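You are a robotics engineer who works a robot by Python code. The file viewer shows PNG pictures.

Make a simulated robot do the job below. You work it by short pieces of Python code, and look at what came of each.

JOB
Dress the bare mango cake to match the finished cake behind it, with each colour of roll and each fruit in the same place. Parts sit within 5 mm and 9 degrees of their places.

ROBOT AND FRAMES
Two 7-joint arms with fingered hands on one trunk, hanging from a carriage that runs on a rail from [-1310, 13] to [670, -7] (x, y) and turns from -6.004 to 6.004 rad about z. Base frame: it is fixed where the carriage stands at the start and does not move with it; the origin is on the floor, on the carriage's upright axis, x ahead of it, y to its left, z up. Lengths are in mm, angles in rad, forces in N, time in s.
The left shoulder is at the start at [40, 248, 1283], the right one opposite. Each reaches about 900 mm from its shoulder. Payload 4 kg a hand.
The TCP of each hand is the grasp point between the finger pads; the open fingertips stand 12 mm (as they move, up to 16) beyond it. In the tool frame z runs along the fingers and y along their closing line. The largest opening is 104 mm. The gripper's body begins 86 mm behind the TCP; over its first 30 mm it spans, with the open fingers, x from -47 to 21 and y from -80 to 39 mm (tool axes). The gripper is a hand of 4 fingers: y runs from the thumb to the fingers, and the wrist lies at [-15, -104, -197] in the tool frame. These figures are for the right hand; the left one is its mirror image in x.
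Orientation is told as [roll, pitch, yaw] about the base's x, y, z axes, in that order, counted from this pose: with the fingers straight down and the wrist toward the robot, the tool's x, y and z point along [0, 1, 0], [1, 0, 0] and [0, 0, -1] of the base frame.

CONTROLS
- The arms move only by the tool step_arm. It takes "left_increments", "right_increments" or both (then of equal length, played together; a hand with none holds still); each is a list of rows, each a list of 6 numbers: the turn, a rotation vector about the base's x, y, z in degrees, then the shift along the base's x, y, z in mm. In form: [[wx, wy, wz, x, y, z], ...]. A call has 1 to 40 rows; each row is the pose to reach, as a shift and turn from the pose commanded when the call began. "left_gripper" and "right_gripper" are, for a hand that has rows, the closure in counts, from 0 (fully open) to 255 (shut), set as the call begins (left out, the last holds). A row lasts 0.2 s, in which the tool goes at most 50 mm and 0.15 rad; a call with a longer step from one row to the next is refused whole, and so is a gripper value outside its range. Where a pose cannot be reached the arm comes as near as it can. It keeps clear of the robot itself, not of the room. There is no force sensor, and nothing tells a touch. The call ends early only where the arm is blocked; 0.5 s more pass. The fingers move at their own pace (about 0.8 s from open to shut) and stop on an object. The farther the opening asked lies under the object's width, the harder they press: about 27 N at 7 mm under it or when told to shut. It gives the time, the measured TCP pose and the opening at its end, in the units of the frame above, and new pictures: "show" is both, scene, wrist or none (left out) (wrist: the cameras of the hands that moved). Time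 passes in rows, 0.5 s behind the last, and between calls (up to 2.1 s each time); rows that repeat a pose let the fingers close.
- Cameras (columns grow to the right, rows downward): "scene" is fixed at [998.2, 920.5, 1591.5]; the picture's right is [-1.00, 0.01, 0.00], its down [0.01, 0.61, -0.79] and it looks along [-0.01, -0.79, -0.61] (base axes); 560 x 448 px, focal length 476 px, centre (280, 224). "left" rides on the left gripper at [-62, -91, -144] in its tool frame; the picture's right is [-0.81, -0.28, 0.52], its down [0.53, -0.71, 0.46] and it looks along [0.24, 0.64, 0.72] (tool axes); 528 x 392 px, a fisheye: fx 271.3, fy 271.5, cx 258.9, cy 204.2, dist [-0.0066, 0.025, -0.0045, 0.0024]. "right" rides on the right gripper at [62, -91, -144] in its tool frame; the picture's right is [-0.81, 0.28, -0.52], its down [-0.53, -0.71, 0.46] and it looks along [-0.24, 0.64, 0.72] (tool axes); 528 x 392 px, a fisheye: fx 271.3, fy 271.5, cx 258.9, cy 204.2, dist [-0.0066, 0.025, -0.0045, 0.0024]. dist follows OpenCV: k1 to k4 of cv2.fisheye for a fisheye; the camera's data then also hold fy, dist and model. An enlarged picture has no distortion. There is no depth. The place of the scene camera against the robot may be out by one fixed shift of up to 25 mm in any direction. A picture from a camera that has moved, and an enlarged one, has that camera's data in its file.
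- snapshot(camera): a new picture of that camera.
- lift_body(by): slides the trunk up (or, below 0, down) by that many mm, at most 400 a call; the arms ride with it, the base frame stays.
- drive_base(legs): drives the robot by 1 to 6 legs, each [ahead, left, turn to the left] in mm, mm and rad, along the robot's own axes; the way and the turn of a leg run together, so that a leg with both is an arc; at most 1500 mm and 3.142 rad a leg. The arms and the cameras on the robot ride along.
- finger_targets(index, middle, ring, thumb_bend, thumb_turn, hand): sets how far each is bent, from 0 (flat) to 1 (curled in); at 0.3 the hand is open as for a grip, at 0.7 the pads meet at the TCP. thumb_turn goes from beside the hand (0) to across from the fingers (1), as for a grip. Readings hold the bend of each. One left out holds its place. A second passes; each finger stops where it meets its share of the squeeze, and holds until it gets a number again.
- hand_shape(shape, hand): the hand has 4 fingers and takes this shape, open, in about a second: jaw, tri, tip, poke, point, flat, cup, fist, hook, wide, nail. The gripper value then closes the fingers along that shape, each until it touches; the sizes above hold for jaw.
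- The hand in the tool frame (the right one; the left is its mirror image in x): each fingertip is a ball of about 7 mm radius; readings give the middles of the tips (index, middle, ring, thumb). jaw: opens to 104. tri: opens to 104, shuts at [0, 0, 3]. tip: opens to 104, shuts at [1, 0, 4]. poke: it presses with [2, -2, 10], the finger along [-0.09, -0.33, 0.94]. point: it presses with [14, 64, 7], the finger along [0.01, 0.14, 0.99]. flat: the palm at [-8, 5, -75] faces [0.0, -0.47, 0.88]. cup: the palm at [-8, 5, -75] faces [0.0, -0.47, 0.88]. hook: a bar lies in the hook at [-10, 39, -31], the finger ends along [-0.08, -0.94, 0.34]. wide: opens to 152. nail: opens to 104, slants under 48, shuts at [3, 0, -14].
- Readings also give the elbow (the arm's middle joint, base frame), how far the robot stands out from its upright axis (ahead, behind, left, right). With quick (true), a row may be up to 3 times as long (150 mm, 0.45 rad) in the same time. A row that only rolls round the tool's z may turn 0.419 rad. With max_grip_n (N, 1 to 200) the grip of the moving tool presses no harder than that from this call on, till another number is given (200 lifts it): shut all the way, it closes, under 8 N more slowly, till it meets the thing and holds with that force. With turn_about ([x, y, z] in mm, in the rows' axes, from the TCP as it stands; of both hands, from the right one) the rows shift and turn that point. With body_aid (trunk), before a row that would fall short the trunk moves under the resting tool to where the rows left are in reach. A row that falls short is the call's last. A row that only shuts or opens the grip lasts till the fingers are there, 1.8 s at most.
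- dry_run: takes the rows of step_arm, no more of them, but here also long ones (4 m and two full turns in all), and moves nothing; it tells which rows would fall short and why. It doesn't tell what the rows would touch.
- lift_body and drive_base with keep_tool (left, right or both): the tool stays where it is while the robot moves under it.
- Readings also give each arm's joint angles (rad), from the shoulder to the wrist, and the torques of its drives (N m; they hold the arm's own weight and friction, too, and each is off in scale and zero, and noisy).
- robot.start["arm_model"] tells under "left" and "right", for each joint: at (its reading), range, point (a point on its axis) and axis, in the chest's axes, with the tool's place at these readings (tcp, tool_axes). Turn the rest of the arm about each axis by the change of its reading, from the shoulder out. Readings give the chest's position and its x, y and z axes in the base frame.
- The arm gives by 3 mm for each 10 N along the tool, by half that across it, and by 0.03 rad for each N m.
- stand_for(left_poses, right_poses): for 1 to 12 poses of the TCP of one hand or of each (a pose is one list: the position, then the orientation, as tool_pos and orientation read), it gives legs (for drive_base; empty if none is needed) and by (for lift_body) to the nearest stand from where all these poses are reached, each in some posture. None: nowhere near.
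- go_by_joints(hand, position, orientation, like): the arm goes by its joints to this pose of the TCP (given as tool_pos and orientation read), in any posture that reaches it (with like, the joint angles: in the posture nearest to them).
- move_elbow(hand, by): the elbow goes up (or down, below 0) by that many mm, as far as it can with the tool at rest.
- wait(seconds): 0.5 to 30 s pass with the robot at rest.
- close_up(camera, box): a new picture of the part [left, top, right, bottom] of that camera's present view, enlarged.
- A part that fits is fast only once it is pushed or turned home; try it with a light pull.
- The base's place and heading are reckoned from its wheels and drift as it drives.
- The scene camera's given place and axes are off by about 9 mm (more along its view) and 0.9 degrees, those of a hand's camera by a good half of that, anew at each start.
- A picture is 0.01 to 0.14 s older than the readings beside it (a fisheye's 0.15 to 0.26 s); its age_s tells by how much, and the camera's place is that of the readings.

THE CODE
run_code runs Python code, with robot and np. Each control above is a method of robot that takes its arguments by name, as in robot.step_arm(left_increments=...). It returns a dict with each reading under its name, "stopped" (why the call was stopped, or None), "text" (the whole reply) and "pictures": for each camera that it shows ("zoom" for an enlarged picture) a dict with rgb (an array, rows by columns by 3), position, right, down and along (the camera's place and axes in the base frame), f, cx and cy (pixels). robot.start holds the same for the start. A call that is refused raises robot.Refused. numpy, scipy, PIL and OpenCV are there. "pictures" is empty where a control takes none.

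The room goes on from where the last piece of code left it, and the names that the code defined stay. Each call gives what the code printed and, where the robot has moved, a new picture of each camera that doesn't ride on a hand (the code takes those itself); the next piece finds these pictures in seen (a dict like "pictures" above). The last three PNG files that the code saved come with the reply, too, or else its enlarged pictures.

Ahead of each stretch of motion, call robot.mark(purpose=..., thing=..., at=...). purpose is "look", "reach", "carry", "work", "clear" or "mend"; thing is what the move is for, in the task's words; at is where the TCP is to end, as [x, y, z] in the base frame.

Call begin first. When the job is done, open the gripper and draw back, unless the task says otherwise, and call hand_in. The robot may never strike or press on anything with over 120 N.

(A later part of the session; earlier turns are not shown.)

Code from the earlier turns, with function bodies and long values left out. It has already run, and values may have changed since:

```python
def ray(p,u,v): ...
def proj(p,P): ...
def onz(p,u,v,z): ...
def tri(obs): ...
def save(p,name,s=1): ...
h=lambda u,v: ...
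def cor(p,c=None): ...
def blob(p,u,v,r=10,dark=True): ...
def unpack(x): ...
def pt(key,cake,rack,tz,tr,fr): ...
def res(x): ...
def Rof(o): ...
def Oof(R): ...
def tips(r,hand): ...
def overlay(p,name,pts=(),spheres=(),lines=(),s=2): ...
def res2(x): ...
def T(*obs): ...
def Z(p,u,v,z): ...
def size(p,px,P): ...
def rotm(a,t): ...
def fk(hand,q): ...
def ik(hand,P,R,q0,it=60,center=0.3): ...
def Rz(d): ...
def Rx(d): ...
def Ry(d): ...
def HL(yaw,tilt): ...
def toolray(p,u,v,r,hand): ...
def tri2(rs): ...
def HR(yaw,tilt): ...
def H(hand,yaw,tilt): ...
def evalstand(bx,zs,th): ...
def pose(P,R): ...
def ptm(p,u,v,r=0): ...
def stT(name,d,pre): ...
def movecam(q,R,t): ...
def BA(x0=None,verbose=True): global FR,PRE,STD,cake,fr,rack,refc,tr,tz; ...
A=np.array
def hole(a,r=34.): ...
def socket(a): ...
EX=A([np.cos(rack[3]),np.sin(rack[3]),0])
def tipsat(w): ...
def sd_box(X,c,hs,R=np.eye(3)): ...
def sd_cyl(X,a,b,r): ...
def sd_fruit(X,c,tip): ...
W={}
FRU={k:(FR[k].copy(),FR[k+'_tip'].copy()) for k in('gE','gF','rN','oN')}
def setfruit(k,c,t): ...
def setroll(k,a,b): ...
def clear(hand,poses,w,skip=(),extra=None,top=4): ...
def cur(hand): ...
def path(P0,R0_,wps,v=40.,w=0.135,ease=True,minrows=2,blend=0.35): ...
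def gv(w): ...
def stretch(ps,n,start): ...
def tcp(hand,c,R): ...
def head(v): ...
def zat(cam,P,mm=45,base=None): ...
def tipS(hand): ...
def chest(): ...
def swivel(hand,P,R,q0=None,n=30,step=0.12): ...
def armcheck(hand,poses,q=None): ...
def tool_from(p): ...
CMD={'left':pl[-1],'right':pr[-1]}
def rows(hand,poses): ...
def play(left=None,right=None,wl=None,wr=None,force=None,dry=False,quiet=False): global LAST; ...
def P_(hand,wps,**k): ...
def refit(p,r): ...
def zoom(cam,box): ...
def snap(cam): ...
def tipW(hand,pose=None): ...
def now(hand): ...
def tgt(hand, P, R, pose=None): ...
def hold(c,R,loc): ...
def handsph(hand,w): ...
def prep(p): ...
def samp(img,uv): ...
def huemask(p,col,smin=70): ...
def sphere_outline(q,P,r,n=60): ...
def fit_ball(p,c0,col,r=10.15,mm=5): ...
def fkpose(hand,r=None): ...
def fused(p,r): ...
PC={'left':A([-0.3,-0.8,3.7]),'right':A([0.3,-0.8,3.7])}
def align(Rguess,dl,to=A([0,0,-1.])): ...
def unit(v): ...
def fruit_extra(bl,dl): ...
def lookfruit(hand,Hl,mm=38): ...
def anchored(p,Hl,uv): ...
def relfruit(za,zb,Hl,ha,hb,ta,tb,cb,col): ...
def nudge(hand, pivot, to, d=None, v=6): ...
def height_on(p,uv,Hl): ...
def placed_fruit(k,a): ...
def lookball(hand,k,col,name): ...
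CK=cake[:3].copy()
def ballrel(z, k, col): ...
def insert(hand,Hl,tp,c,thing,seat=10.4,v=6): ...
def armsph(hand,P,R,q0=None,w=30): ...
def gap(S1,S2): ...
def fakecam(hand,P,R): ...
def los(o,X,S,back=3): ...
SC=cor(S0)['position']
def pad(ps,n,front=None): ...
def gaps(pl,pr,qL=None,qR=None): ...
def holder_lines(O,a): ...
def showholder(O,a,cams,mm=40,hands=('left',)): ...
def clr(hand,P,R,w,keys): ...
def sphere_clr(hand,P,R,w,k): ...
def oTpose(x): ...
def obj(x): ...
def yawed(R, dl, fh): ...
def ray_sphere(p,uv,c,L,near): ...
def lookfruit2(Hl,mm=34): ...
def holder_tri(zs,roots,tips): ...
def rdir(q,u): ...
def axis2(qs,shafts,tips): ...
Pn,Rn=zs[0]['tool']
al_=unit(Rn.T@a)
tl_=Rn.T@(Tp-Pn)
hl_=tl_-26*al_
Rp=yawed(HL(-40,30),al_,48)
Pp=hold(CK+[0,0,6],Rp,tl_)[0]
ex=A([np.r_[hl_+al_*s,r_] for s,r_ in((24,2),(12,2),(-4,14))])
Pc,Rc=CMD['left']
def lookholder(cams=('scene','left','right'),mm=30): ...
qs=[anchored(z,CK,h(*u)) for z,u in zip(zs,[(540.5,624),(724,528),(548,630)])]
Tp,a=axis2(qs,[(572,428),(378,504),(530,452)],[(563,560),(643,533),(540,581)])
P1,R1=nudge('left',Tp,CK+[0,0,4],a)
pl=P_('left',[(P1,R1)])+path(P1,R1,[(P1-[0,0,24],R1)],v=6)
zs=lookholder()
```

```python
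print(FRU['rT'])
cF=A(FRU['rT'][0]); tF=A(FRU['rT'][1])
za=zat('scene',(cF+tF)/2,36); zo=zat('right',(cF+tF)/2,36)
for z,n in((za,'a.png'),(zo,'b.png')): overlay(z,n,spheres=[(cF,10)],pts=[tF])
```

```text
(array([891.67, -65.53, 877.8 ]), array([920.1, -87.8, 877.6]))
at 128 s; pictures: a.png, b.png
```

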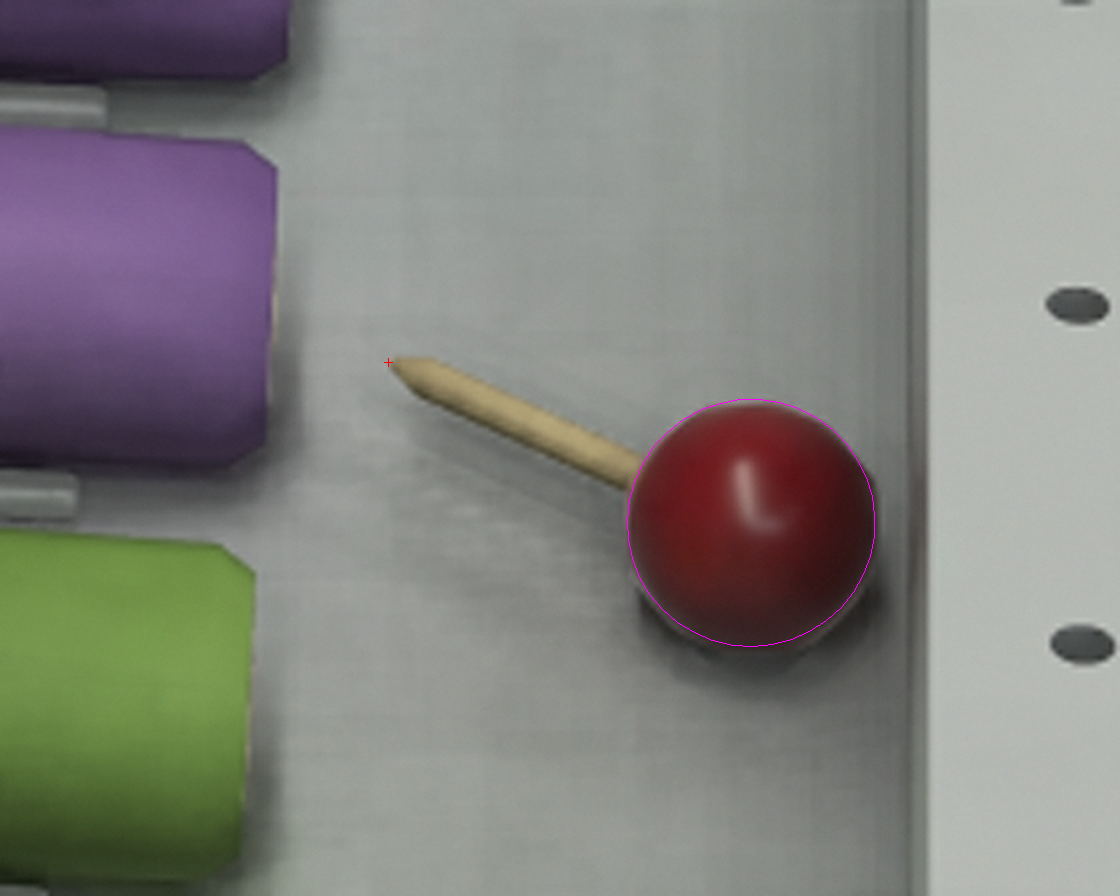

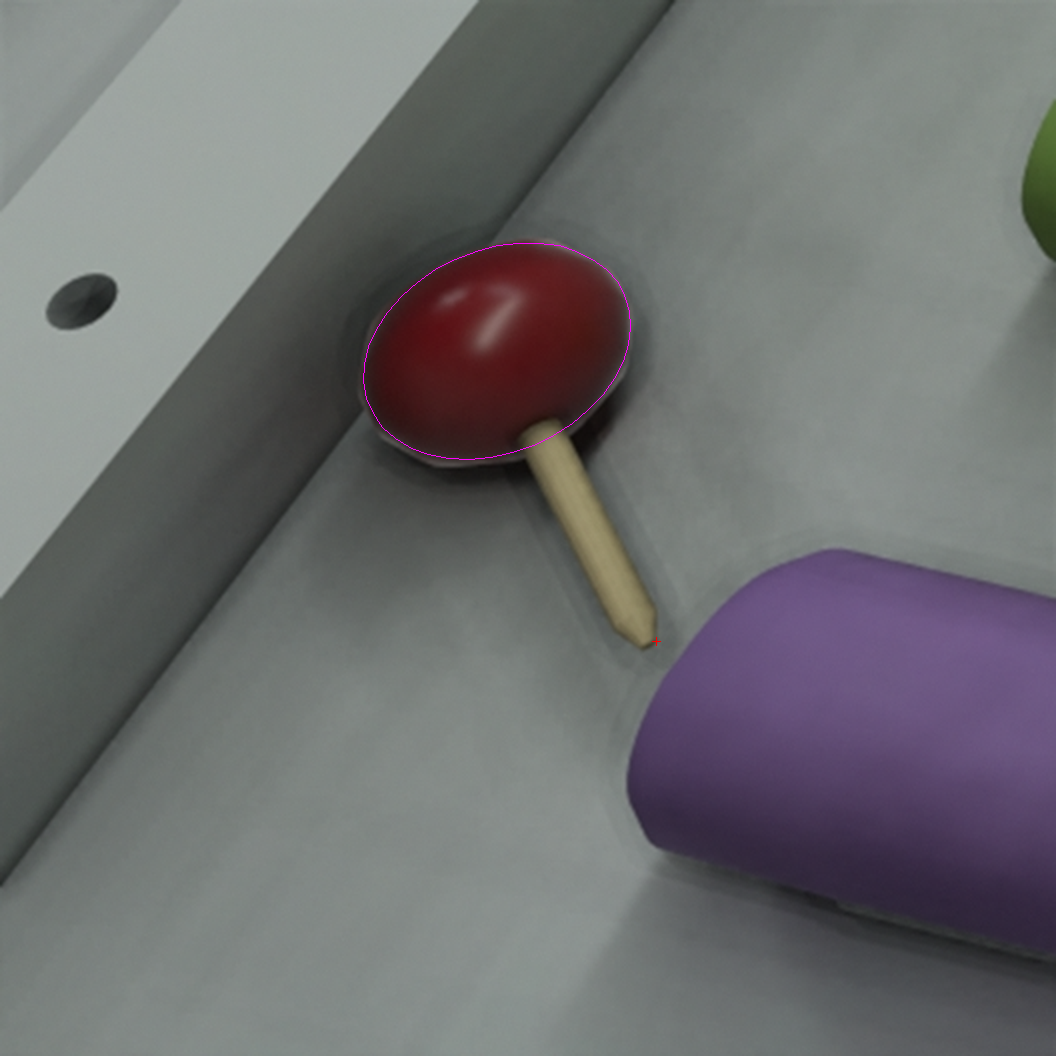

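```python
W['pH']=lambda X:np.minimum(np.hypot(np.maximum(np.linalg.norm(X[:,:2]-CK[:2],axis=1)-14,0),np.maximum(X[:,2]-CK[2]-5.5,0)),np.hypot(np.maximum(np.linalg.norm(X[:,:2]-CK[:2],axis=1)-8,0),np.maximum(X[:,2]-CK[2]-20.5,0)))
dF=unit(tF-cF); Hl=hole(150)
for yaw in (-95,-105,-115):
  for t in (0,8,16):
    R=HL(yaw,t); ps=tcp('left',cF,R); dl=R.T@dF
    print(yaw,t,'dl',dl,clear('left',[ps],31,skip=('rT',),top=2))
for yaw,t in((-105,0),(-105,8)):
    R=HL(yaw,t); dl=R.T@dF
    for fh in range(-90,45,15):
        Rq=yawed(R,dl,fh); out=[]
        for seat in(20,24): 
            pp=tcp('left',Hl+[0,0,seat],Rq); out.append([clear('left',[pp],w,top=1)[0][:2] for w in(20,30)])
        pl=P_('left',[(CMD['left'][0]+[0,0,70],HL(0,0)),(pp[0]+[0,0,40],Rq),pp])
        print(' ',yaw,t,fh,out,armcheck('left',pl)[9:95])
```

```text
-95 0 dl [0.84 0.55 0.01] [(0.7, 'rack', 'row0', 's9'), (2.7, 'floor', 'row0', 's1')]
-95 8 dl [0.83 0.55 0.12] [(-2.1, 'rack', 'row0', 's9'), (2.6, 'floor', 'row0', 's0')]
-95 16 dl [0.8  0.55 0.24] [(-5.0, 'rack', 'row0', 's9'), (2.6, 'floor', 'row0', 's0')]
-105 0 dl [0.92 0.39 0.01] [(-3.9, 'rack', 'row0', 's9'), (2.7, 'floor', 'row0', 's1')]
-105 8 dl [0.91 0.39 0.13] [(-6.2, 'rack', 'row0', 's9'), (2.6, 'floor', 'row0', 's0')]
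-105 16 dl [0.88 0.39 0.26] [(-7.7, 'rack', 'row0', 's9'), (2.6, 'floor', 'row0', 's0')]
-115 0 dl [0.97 0.23 0.01] [(-7.5, 'rack', 'row0', 's10'), (2.7, 'floor', 'row0', 's1')]
-115 8 dl [0.96 0.23 0.14] [(-9.0, 'rack', 'row0', 's10'), (2.6, 'floor', 'row0', 's0')]
-115 16 dl [0.93 0.23 0.27] [(-10.4, 'rack', 'row0', 's10'), (2.6, 'floor', 'row0', 's0')]
  -105 0 -90 [[(-13.8, 'pgE'), (-15.5, 'pgE')], [(-11.1, 'pgE'), (-12.8, 'pgE')]]  [('table', 77), ('cake', 134)] margin 0.30 err 0.0 elbow [ 478.  400. 1096.] q [-0.03
  -105 0 -75 [[(-8.5, 'pgE'), (-11.6, 'pgE')], [(-7.0, 'pgE'), (-10.1, 'pgE')]]  [('table', 85), ('cake', 137)] margin 0.30 err 0.0 elbow [ 427.  366. 1088.] q [-0.22
  -105 0 -60 [[(-2.7, 'pgE'), (-4.9, 'pgE')], [(-1.7, 'pgE'), (-3.9, 'pgE')]]  [('table', 102), ('cake', 138)] margin 0.30 err 0.0 elbow [ 387.  324. 1086.] q [-0.3
  -105 0 -45 [[(1.8, 'pgE'), (-1.8, 'pgE')], [(2.9, 'pgE'), (-1.0, 'pgE')]]  [('table', 117), ('cake', 137)] margin 0.30 err 0.0 elbow [ 356.  289. 1092.] q [-0.5
  -105 0 -30 [[(3.7, 'cake'), (1.9, 'pgE')], [(5.7, 'pgE'), (2.6, 'pgE')]]  [('table', 124), ('cake', 135)] margin 0.29 err 0.0 elbow [ 331.  329. 1115.] q [-0.5
  -105 0 -15 [[(4.5, 'cake'), (3.7, 'cake')], [(8.3, 'cake'), (7.2, 'pgE')]]  [('table', 121), ('cake', 131)] margin 0.26 err 0.0 elbow [ 351.  177. 1099.] q [-0.6
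  -105 0 0 [[(5.5, 'cake'), (3.7, 'cake')], [(8.4, 'pgF'), (7.4, 'pgF')]]  [('table', 111), ('cake', 125)] margin 0.00 err 31.2 elbow [ 393.   91. 1115.] q [-0.
  -105 0 15 [[(2.9, 'pgF'), (2.9, 'pgF')], [(5.5, 'cake'), (5.5, 'cake')]]  [('table', 92), ('cake', 120)] margin 0.00 err 114.6 elbow [ 398.   98. 1109.] q [-0.
  -105 0 30 [[(-0.2, 'pgF'), (-0.1, 'cake')], [(-0.1, 'cake'), (-0.1, 'cake')]]  [('table', 79), ('rack', 89)] margin 0.00 err 121.6 elbow [ 424.  123. 1089.] q [-0.4
  -105 8 -90 [[(-11.8, 'pgE'), (-13.4, 'pgE')], [(-8.7, 'pgE'), (-10.4, 'pgE')]]  [('table', 103), ('cake', 143)] margin 0.30 err 0.0 elbow [ 467.  407. 1101.] q [-0.0
  -105 8 -75 [[(-7.8, 'pgE'), (-10.8, 'pgE')], [(-5.9, 'pgE'), (-8.8, 'pgE')]]  [('table', 109), ('cake', 146)] margin 0.30 err 0.0 elbow [ 418.  374. 1094.] q [-0.2
  -105 8 -60 [[(-1.8, 'pgE'), (-4.6, 'pgE')], [(-0.5, 'pgE'), (-3.5, 'pgE')]]  [('table', 123), ('cake', 147)] margin 0.30 err 0.0 elbow [ 378.  338. 1093.] q [-0.4
  -105 8 -45 [[(2.4, 'pgE'), (-1.2, 'pgE')], [(3.4, 'pgE'), (-0.4, 'pgE')]]  [('table', 135), ('cake', 147)] margin 0.30 err 0.0 elbow [ 346.  314. 1102.] q [-0.5
  -105 8 -30 [[(5.3, 'cake'), (2.8, 'pgE')], [(6.3, 'pgE'), (3.4, 'pgE')]]  [('table', 141), ('cake', 145)] margin 0.29 err 0.0 elbow [ 336.  252. 1099.] q [-0.5
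  -105 8 -15 [[(5.8, 'cake'), (4.0, 'cake')], [(9.6, 'pgE'), (8.0, 'cake')]]  [('table', 138), ('cake', 141)] margin 0.18 err 0.0 elbow [ 362.  145. 1103.] q [-0.6
  -105 8 0 [[(5.8, 'cake'), (4.0, 'cake')], [(8.8, 'pgF'), (7.7, 'pgF')]]  [('table', 129), ('cake', 135)] margin 0.00 err 29.9 elbow [ 390.   89. 1118.] q [-0.
  -105 8 15 [[(4.4, 'pgF'), (4.1, 'cake')], [(7.9, 'pgF'), (7.4, 'pgF')]]  [('table', 114), ('cake', 130)] margin 0.00 err 43.0 elbow [ 395.   99. 1110.] q [-0.
  -105 8 30 [[(1.9, 'pgF'), (2.5, 'cake')], [(3.7, 'cake'), (3.7, 'cake')]]  [('table', 103), ('rack', 106)] margin 0.00 err 75.8 elbow [ 420.  132. 1087.] q [-0.
at 128 s; pictures: none, as the robot has not moved
```

```python
RC=cor(snap('right'))['position']; SCp=SC['position'] if isinstance(SC,dict) else SC
def wsph(hand,pose,w): S=handsph(hand,w); return np.c_[S[:,:3]@pose[1].T+pose[0],S[:,3]]
for yaw,t,off in((-95,0,1.5),(-100,0,2),(-100,-6,1),(-105,-8,1.5),(-110,-12,1.5)):
    R=HL(yaw,t); dl=R.T@dF; ps=tcp('left',cF+off*EX,R)
    print(yaw,t,'dl',dl,clear('left',[ps],31,skip=('rT',),top=1),clear('left',[tcp('left',cF,R)],18,skip=('rT',),top=1))
    for fh in (-30,-22,-15,-8):
        Rq=yawed(R,dl,fh); out=[]
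        for seat in(20,24): 
            pp=tcp('left',Hl+[0,0,seat],Rq); out.append([clear('left',[pp],w,top=1)[0][:4:] for w in(20,29)])
        hv=tcp('left',Hl+[0,0,42],Rq); S=wsph('left',hv,17)
        pl=P_('left',[(CMD['left'][0]+[0,0,70],HL(0,0)),(pp[0]+[0,0,40],Rq),pp])
        print('  ',fh,[[(o[0],o[1],o[3]) for o in x] for x in out],'los %.0f %.0f / %.0f %.0f'%(los(SCp,Hl,S),los(SCp,Hl+[0,0,6],S),los(RC,Hl,S),los(RC,Hl+[0,0,6],S)),armcheck('left',pl)[42:85])
```

```text
-95 0 dl [0.84 0.55 0.01] [(2.1, 'rack', 'row0', 's9')] [(0.8, 'rack', 'row0', 's9')]
   -30 [[(-0.2, 'cake', 's10'), (-1.7, 'cake', 's10')], [(3.8, 'cake', 's10'), (2.2, 'cake', 's10')]] los -3 -4 / 27 22 margin 0.30 err 0.0 elbow [ 338.  258. 1098
   -22 [[(0.0, 'cake', 's10'), (-1.0, 'cake', 's10')], [(3.9, 'cake', 's10'), (2.7, 'cake', 's10')]] los -0 -1 / 27 23 margin 0.29 err 0.0 elbow [ 344.  208. 1097
   -15 [[(0.5, 'cake', 's10'), (-0.2, 'cake', 's10')], [(4.3, 'cake', 's10'), (3.3, 'cake', 's10')]] los 3 0 / 28 23 margin 0.20 err 0.0 elbow [ 357.  160. 1101
   -8 [[(1.1, 'cake', 's10'), (0.3, 'cake', 's12')], [(4.7, 'cake', 's10'), (4.0, 'cake', 's10')]] los 5 1 / 27 23 margin 0.05 err 0.0 elbow [ 376.  114. 1110
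-100 0 dl [0.88 0.47 0.01] [(0.2, 'rack', 'row0', 's9')] [(-1.3, 'rack', 'row0', 's9')]
   -30 [[(1.7, 'cake', 's10'), (0.5, 'cake', 's10')], [(5.7, 'cake', 's10'), (2.9, 'pgE', 's0')]] los -3 -5 / 28 23 margin 0.30 err 0.0 elbow [ 332.  287. 1104
   -22 [[(2.0, 'cake', 's10'), (1.1, 'cake', 's10')], [(5.9, 'cake', 's10'), (4.9, 'cake', 's10')]] los 0 -1 / 28 24 margin 0.28 err 0.0 elbow [ 339.  221. 1098
   -15 [[(2.5, 'cake', 's10'), (2.0, 'cake', 's10')], [(6.3, 'cake', 's10'), (5.5, 'cake', 's10')]] los 3 1 / 28 24 margin 0.23 err 0.0 elbow [ 353.  167. 1100
   -8 [[(3.1, 'cake', 's10'), (2.1, 'cake', 's12')], [(6.7, 'cake', 's10'), (6.1, 'cake', 's12')]] los 5 1 / 28 23 margin 0.07 err 0.0 elbow [ 374.  117. 1109
-100 -6 dl [ 0.88  0.47 -0.09] [(1.3, 'rack', 'row0', 's9')] [(0.7, 'rack', 'row0', 's9')]
   -30 [[(0.6, 'cake', 's10'), (-0.8, 'cake', 's10')], [(4.6, 'cake', 's10'), (2.2, 'pgE', 's0')]] los -4 -5 / 25 23 margin 0.30 err 0.0 elbow [ 345.  245. 1094
   -22 [[(0.8, 'cake', 's10'), (-0.2, 'cake', 's10')], [(4.7, 'cake', 's10'), (3.6, 'cake', 's10')]] los -1 -2 / 25 24 margin 0.29 err 0.0 elbow [ 332.  277. 1103
   -15 [[(1.0, 'cake', 's40'), (0.6, 'cake', 's10')], [(5.0, 'cake', 's10'), (4.2, 'cake', 's10')]] los 2 0 / 25 24 margin 0.28 err 0.0 elbow [ 343.  205. 1098
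   -8 [[(1.0, 'cake', 's40'), (1.0, 'cake', 's40')], [(5.0, 'cake', 's40'), (4.8, 'cake', 's10')]] los 5 1 / 24 23 margin 0.15 err 0.0 elbow [ 363.  147. 1102
-105 -8 dl [ 0.91  0.39 -0.12] [(0.1, 'rack', 'row0', 's9')] [(-0.7, 'rack', 'row0', 's9')]
   -30 [[(0.2, 'cake', 's40'), (0.2, 'cake', 's40')], [(4.2, 'cake', 's40'), (2.1, 'pgE', 's0')]] los -4 -6 / 25 25 margin 0.30 err 0.1 elbow [ 361.  210. 1088
   -22 [[(0.2, 'cake', 's40'), (0.2, 'cake', 's40')], [(4.2, 'cake', 's40'), (4.2, 'cake', 's40')]] los -1 -2 / 24 24 margin 0.29 err 0.0 elbow [ 337.  321. 1109
   -15 [[(0.2, 'cake', 's40'), (0.2, 'cake', 's40')], [(4.2, 'cake', 's40'), (4.2, 'cake', 's40')]] los 2 1 / 24 23 margin 0.28 err 0.0 elbow [ 340.  238. 1097
   -8 [[(0.2, 'cake', 's40'), (0.2, 'cake', 's40')], [(4.2, 'cake', 's40'), (4.2, 'cake', 's40')]] los 5 1 / 24 22 argin 0.24 err 0.0 elbow [ 357.  173. 1097.
-110 -12 dl [ 0.93  0.31 -0.19] [(-1.3, 'rack', 'row0', 's10')] [(-1.7, 'rack', 'row0', 's10')]
   -30 [[(-2.9, 'cake', 's39'), (-2.9, 'cake', 's39')], [(0.8, 'cake', 's39'), (0.8, 'cake', 's39')]] los -3 -6 / 23 23 argin 0.30 err 0.0 elbow [ 381.  188. 1084.
   -22 [[(-2.6, 'cake', 's39'), (-2.6, 'cake', 's39')], [(1.0, 'cake', 's39'), (1.0, 'cake', 's39')]] los -1 -3 / 23 23 argin 0.29 err 0.0 elbow [ 354.  361. 1113.
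   -15 [[(-2.4, 'cake', 's39'), (-2.4, 'cake', 's39')], [(1.1, 'cake', 's39'), (1.1, 'cake', 's39')]] los 2 0 / 22 22 argin 0.28 err 0.0 elbow [ 346.  284. 1096.
   -8 [[(-2.5, 'cake', 's39'), (-2.5, 'cake', 's39')], [(1.1, 'cake', 's39'), (1.1, 'cake', 's39')]] los 5 2 / 22 21 argin 0.27 err 0.0 elbow [ 355.  215. 1090.
at 128 s; pictures: none, as the robot has not moved
```

```python
Pc,Rc=CMD['left']
robot.mark(purpose='clear',thing='candle holder',at=[float(x) for x in Pc+[0,0,45]])
play(left=[CMD['left']],wl=23)
zs=showholder(CK+[0,0,0.3],A([0,0,-1.]),('scene','left'),mm=30)
```

```text
left t 129.7 err [-1.89  1.01  2.36] [-0.15  0.15  0.17] w 23.0 tips [ 0.  17.9  3.3] [ -0.9 -19.5   3.3] q [ 0.05  0.93 -0.64  2.15  0.25 -0.81 -0.04] elbow [ 465.  492. 1175.]
at 130 s; pictures: scene, a.png, b.png
```

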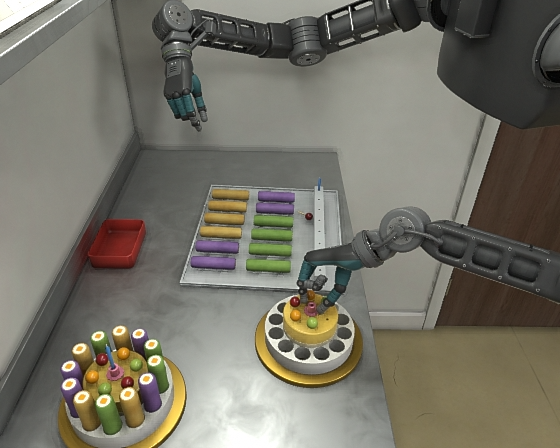

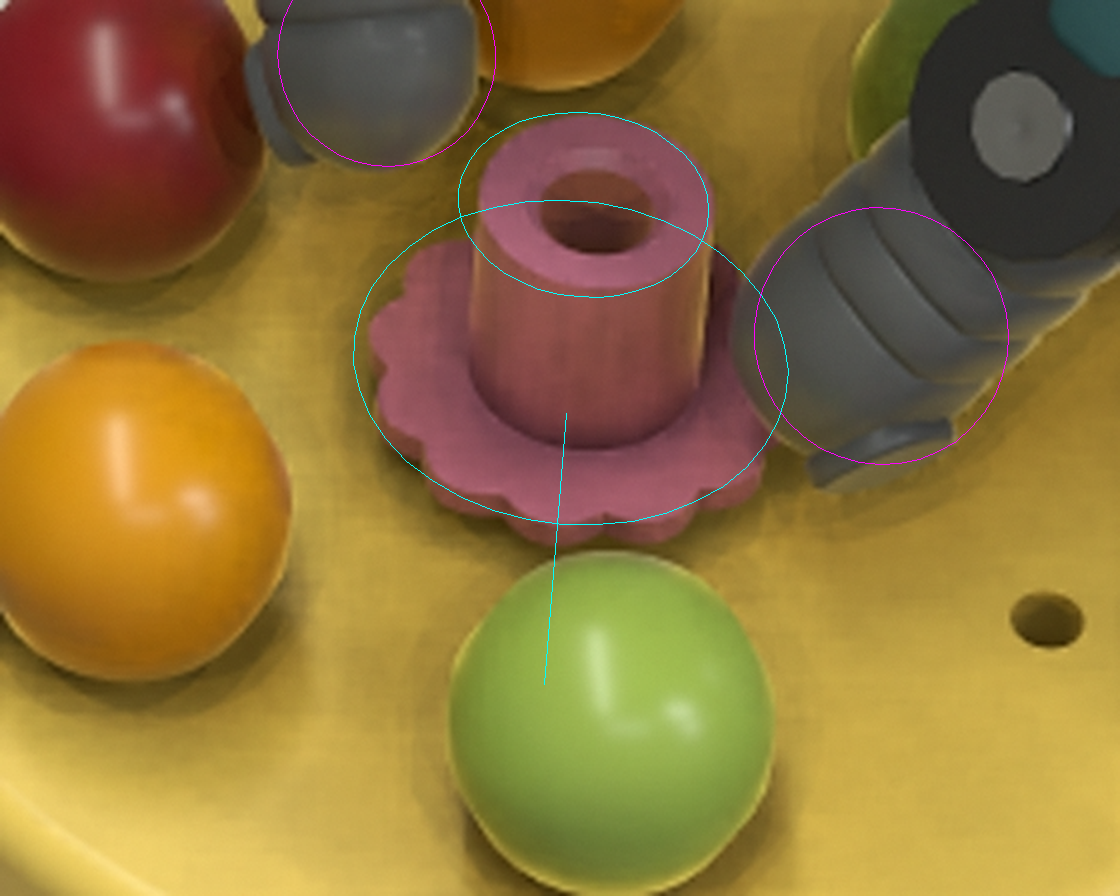

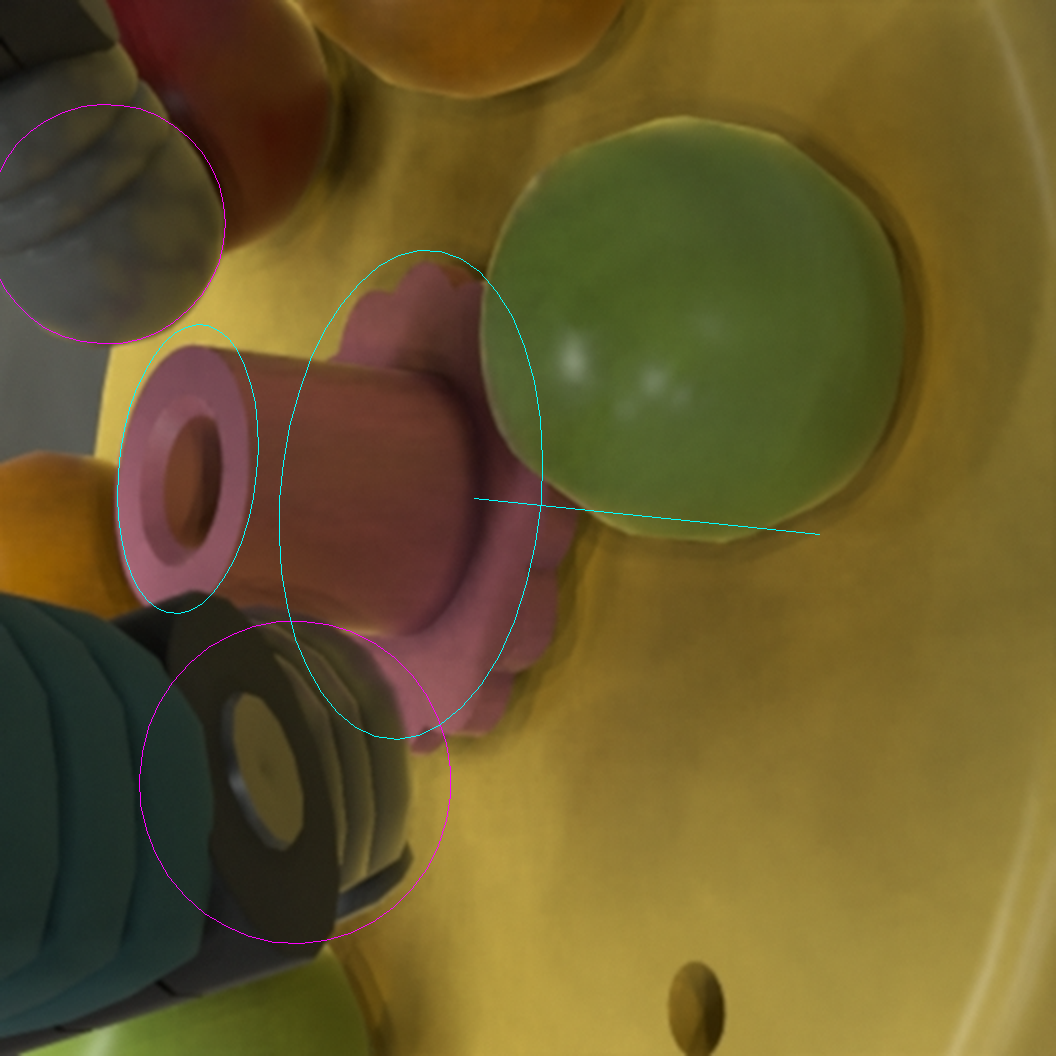

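```python
Rf=HL(-96,-2); Pf=tcp('left',cF+1.0*EX,Rf)[0]
Pc,Rc=CMD['left']
pl=P_('left',[(Pc+[0,0,45],Rc),(A([900,120,1010.]),HL(-70,15)),(Pf+[4,3,75],Rf),(Pf+[0,0,30],Rf)])
print(len(pl),clear('left',pl,26),armcheck('left',pl)); print(play(left=pl,dry=True)['text'][:60])
robot.mark(purpose='reach',thing='red fruit',at=[float(x) for x in Pf])
play(left=pl)
z,cbs=lookball('left','rT','r','a.png')
t=tipW('left'); zo=zat('right',cF+[0,0,12],36); overlay(zo,'b.png',spheres=[(cF,10),(t[0],7),(t[3],8)],pts=[tF])
za=zat('scene',cF+[0,0,12],36); overlay(za,'c.png',spheres=[(cF,10),(t[0],7),(t[3],8)],pts=[tF])
```

```text
14 [(10.8, 'rack', 'row13', 's0'), (12.3, 'pH', 'row0', 's1'), (14.7, 'prN', 'row0', 's0'), (17.7, 'rT', 'row13', 's1')] arm clear [('rack', 161), ('cake', 177)] margin 0.26 err 0.0 elbow [ 688.  295. 1124.] q [ 0.62  0.08 -1.21  1.43  1.11 -1.18 -0.88]
every row is in reach
left fingertips at the last pose, as n
left t 133.6 err [-1.01 -0.06 -0.59] [-0.16  0.08  0.09] w 23.6 tips [ 0.6 18.9  4. ] [ -0.9 -19.5   3.3] q [ 0.6   0.08 -1.19  1.44  1.09 -1.19 -0.89] elbow [ 683.  295. 1119.]
left rT score 0.22 seen-model [1.32 0.5  0.  ] ball in tool [ 2.67 -1.95 33.04]
at 134 s; pictures: scene, a.png, b.png, c.png
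```

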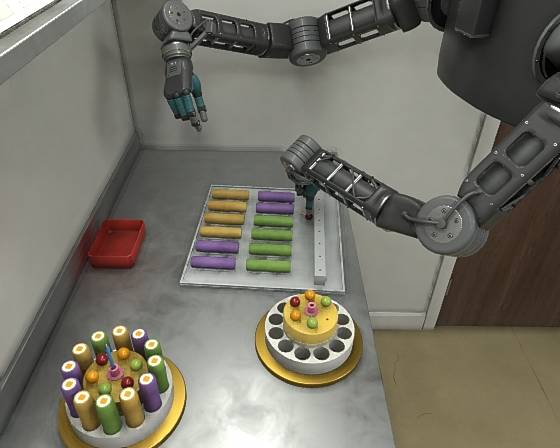

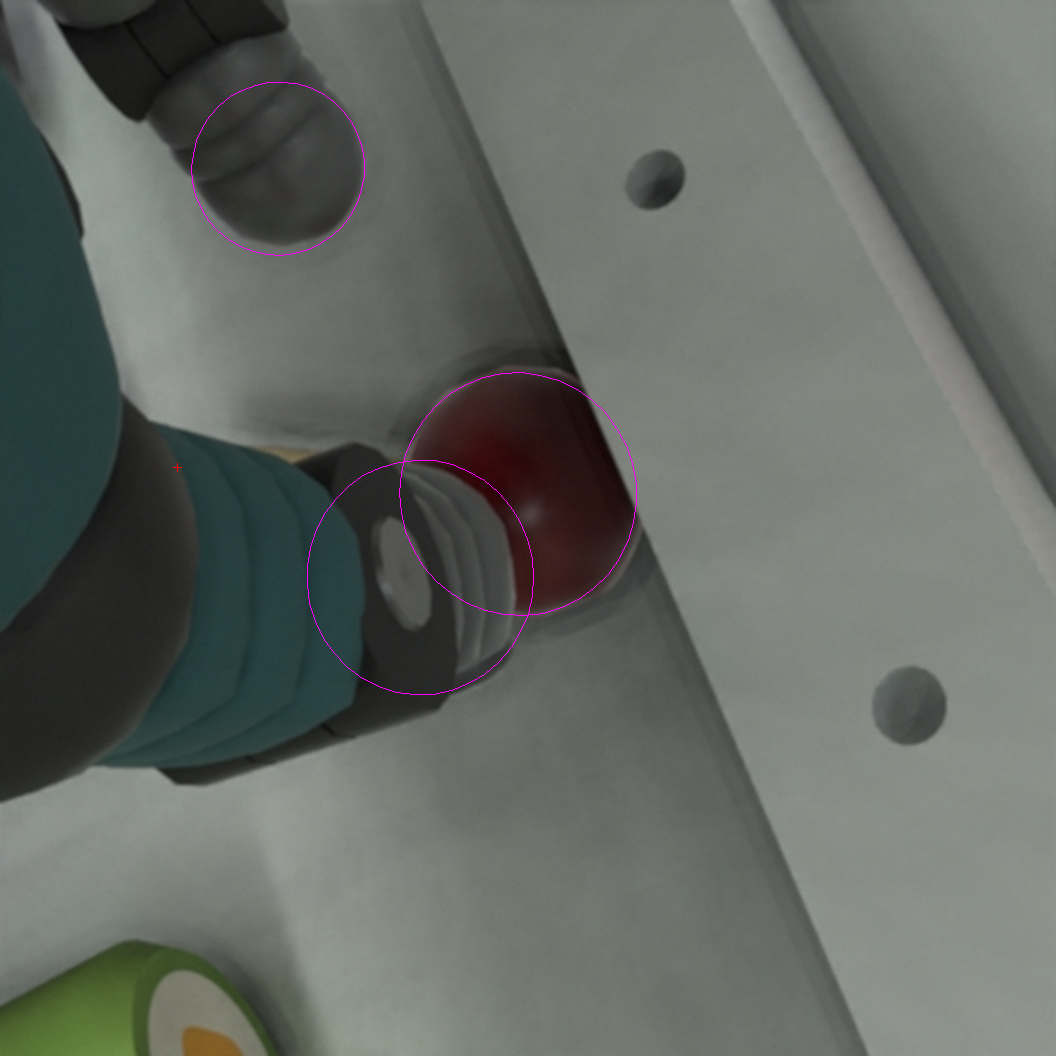

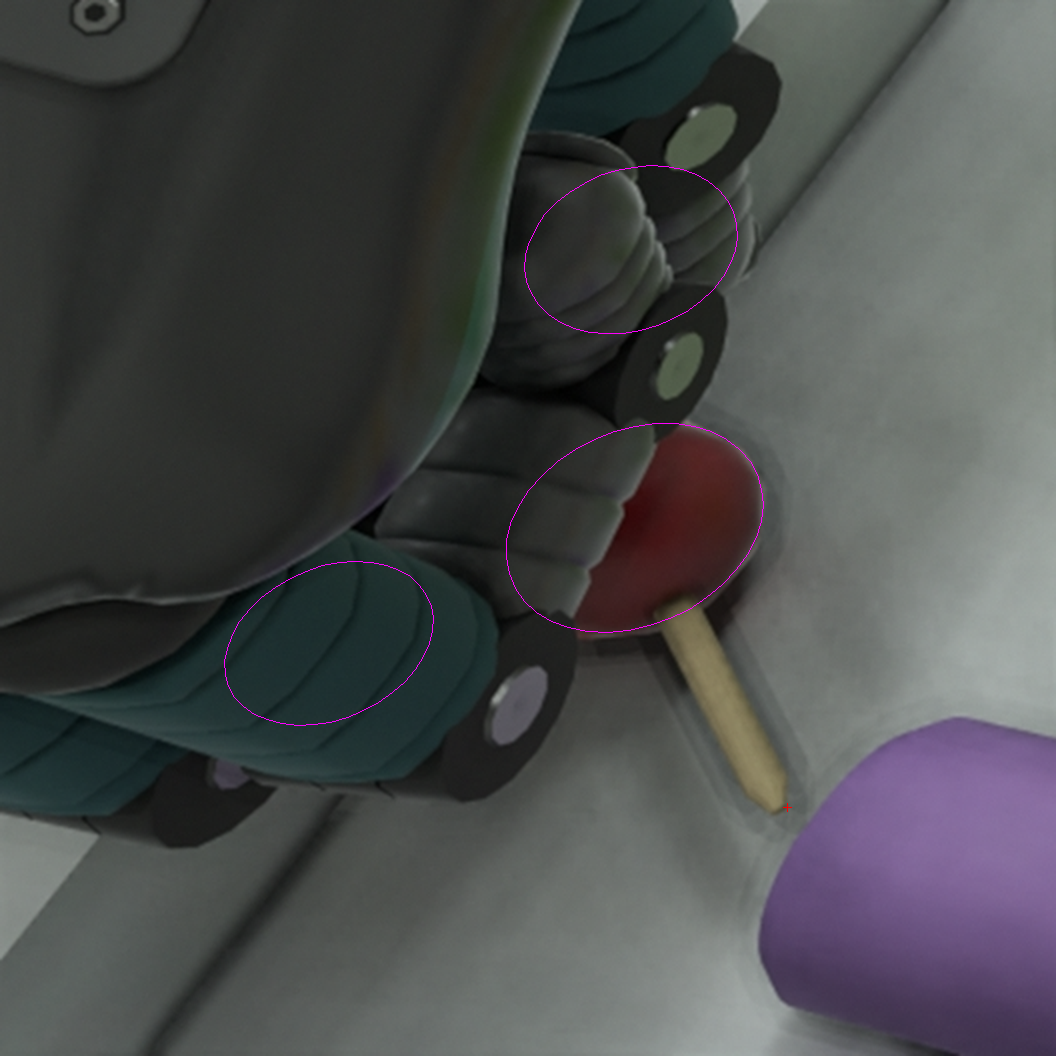

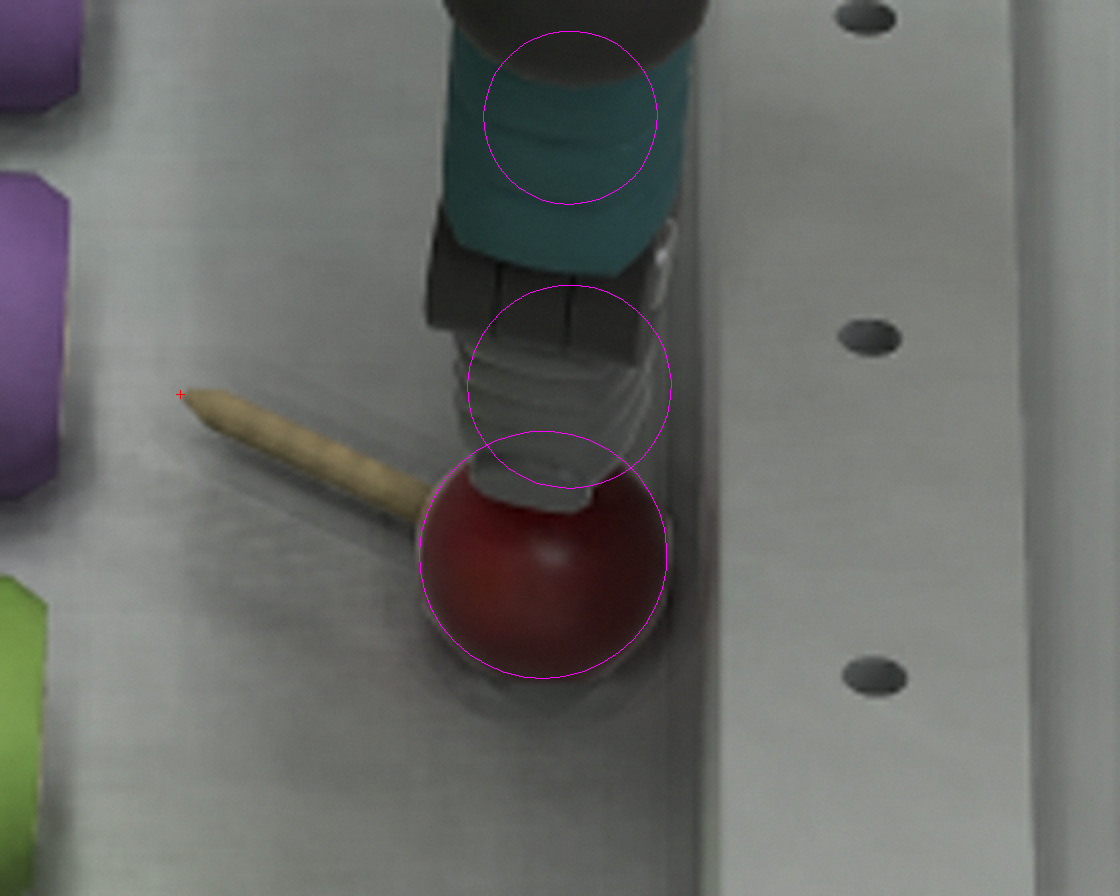

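```python
Pg,Rg=tgt('left',Pf+[0,0,-1.8],Rf)
play(left=P_('left',[(Pg,Rg)],v=12),wl=29)
Pn,Rn=now('left'); print('pinch-ball',Pn+Rn@PC['left']-cF)
z,cbs=lookball('left','rT','r','a.png')
t=tipW('left'); za=zat('scene',cF+[0,0,8],36); overlay(za,'b.png',spheres=[(cF,10),(t[0],7),(t[3],8)],pts=[tF])
```

```text
left t 135.0 err [-0.42  1.05  1.74] [-0.44  0.12  0.22] w 27.6 tips [ 0.2 21.2  4.1] [ -0.6 -22.3   2.6] q [ 0.58  0.07 -1.19  1.35  1.09 -1.15 -0.95] elbow [ 682.  286. 1117.]
pinch-ball [ 1.47  1.77 -0.48]
left rT score 0.15 seen-model [ 2.22 -3.38  0.  ] ball in tool [0.96 4.25 3.19]
at 135 s; pictures: scene, a.png, b.png
```

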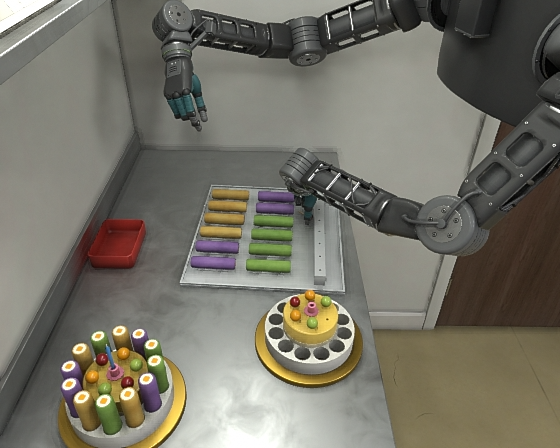

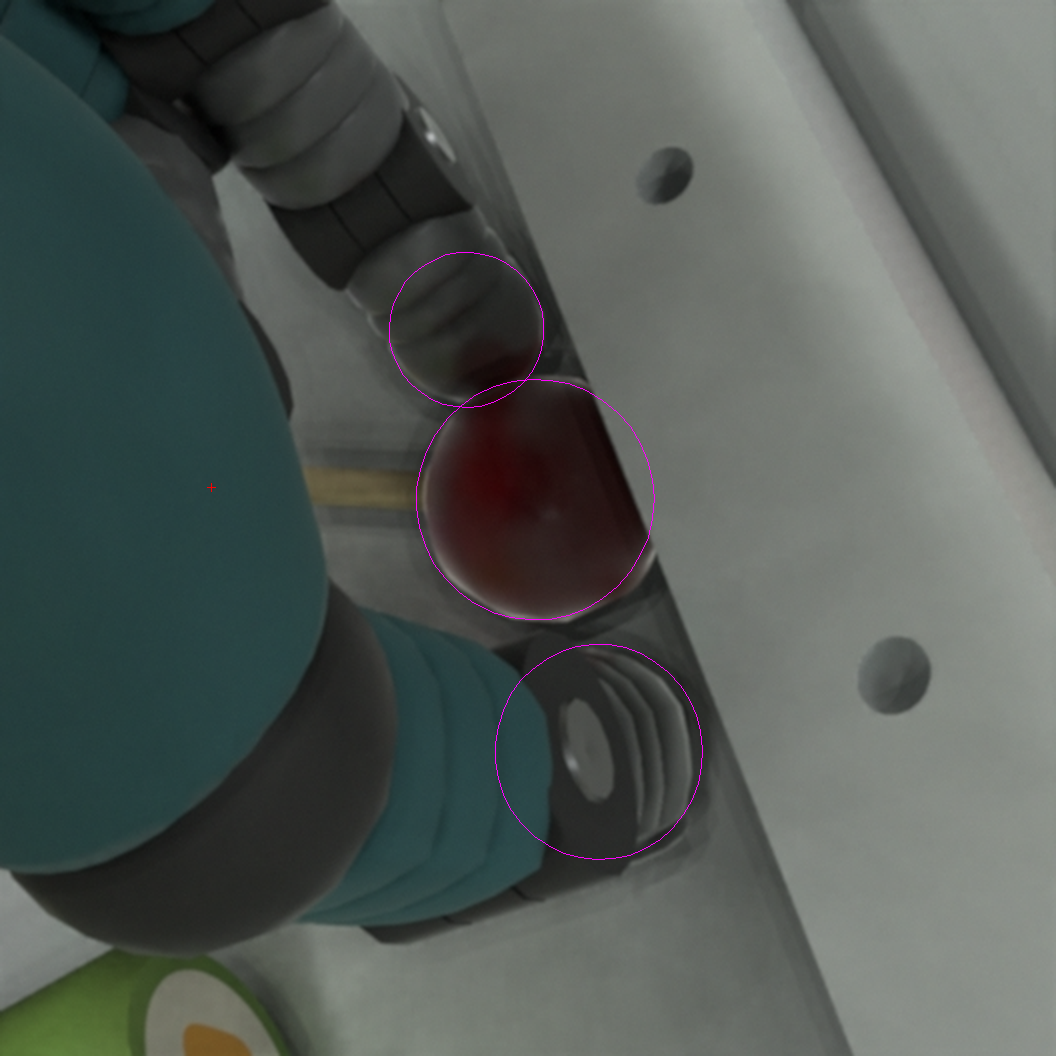

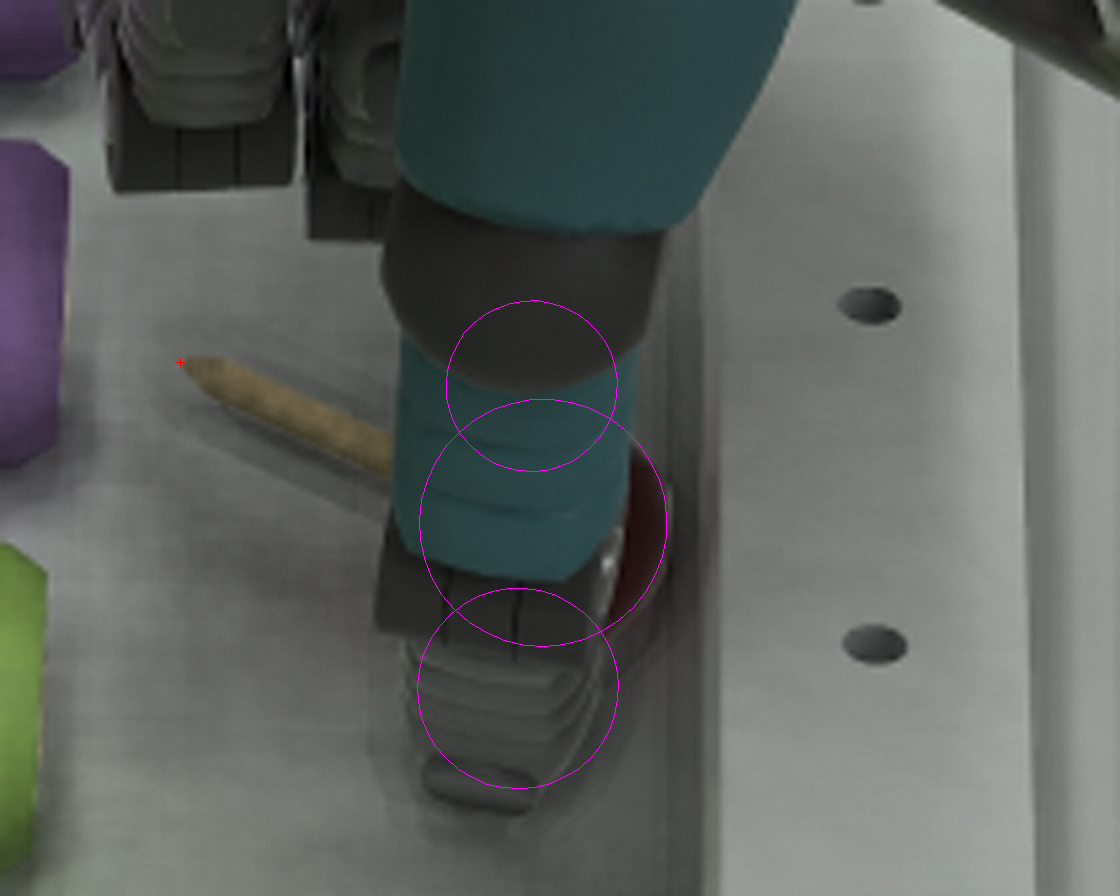

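```python
Pc,Rc=CMD['left']
play(left=P_('left',[(Pc+[-1.6,-1.5,0],Rc)]))
play(left=[CMD['left']],wl=0,force=10)
Pn,Rn=now('left'); print('pinch-ball',Pn+Rn@PC['left']-cF)
bl_=Rn.T@(cF-Pn); bl_[1]=-1.8; dl_=Rn.T@dF; W.pop('rT',None)
robot.mark(purpose='carry',thing='red fruit',at=[float(x) for x in Hl+[0,0,24]])
Pc,Rc=CMD['left']; play(left=P_('left',[(Pc+[2,0,40],Rc)],v=16))
Pn,Rn=now('left'); cb=Pn+Rn@bl_; tp=cb+36.3*Rn@dl_
zs=[zat(c,(cb+tp)/2,34) for c in('scene','left','right')]
for z,n in zip(zs,'abc'): overlay(z,n+'.png',spheres=[(cb,10)],pts=[tp])
```

```text
left t 135.8 err [0.28 0.75 2.44] [-0.43  0.23  0.28] w 27.6 tips [ 0.2 21.2  4.1] [ -0.6 -22.3   2.6] q [ 0.58  0.06 -1.2   1.35  1.09 -1.15 -0.95] elbow [ 679.  285. 1118.]
left t 137.8 err [ 0.18 -0.25  0.34] [-0.43  0.23  0.28] w 18.1 tips [ 0.2 16.1  4.2] [ -0.4 -13.8   1.9] q [ 0.58  0.06 -1.2   1.35  1.09 -1.15 -0.95] elbow [ 682.  282. 1114.]
pinch-ball [ 0.95 -1.49 -0.35]
left t 139.2 err [-1.92  1.05  1.24] [-0.11 -0.03  0.34] w 18.1 tips [ 0.2 16.1  4.2] [ -0.4 -13.8   1.9] q [ 0.61  0.08 -1.18  1.45  1.09 -1.21 -0.87] elbow [ 684.  296. 1124.]
at 139 s; pictures: scene, a.png, b.png, c.png
```

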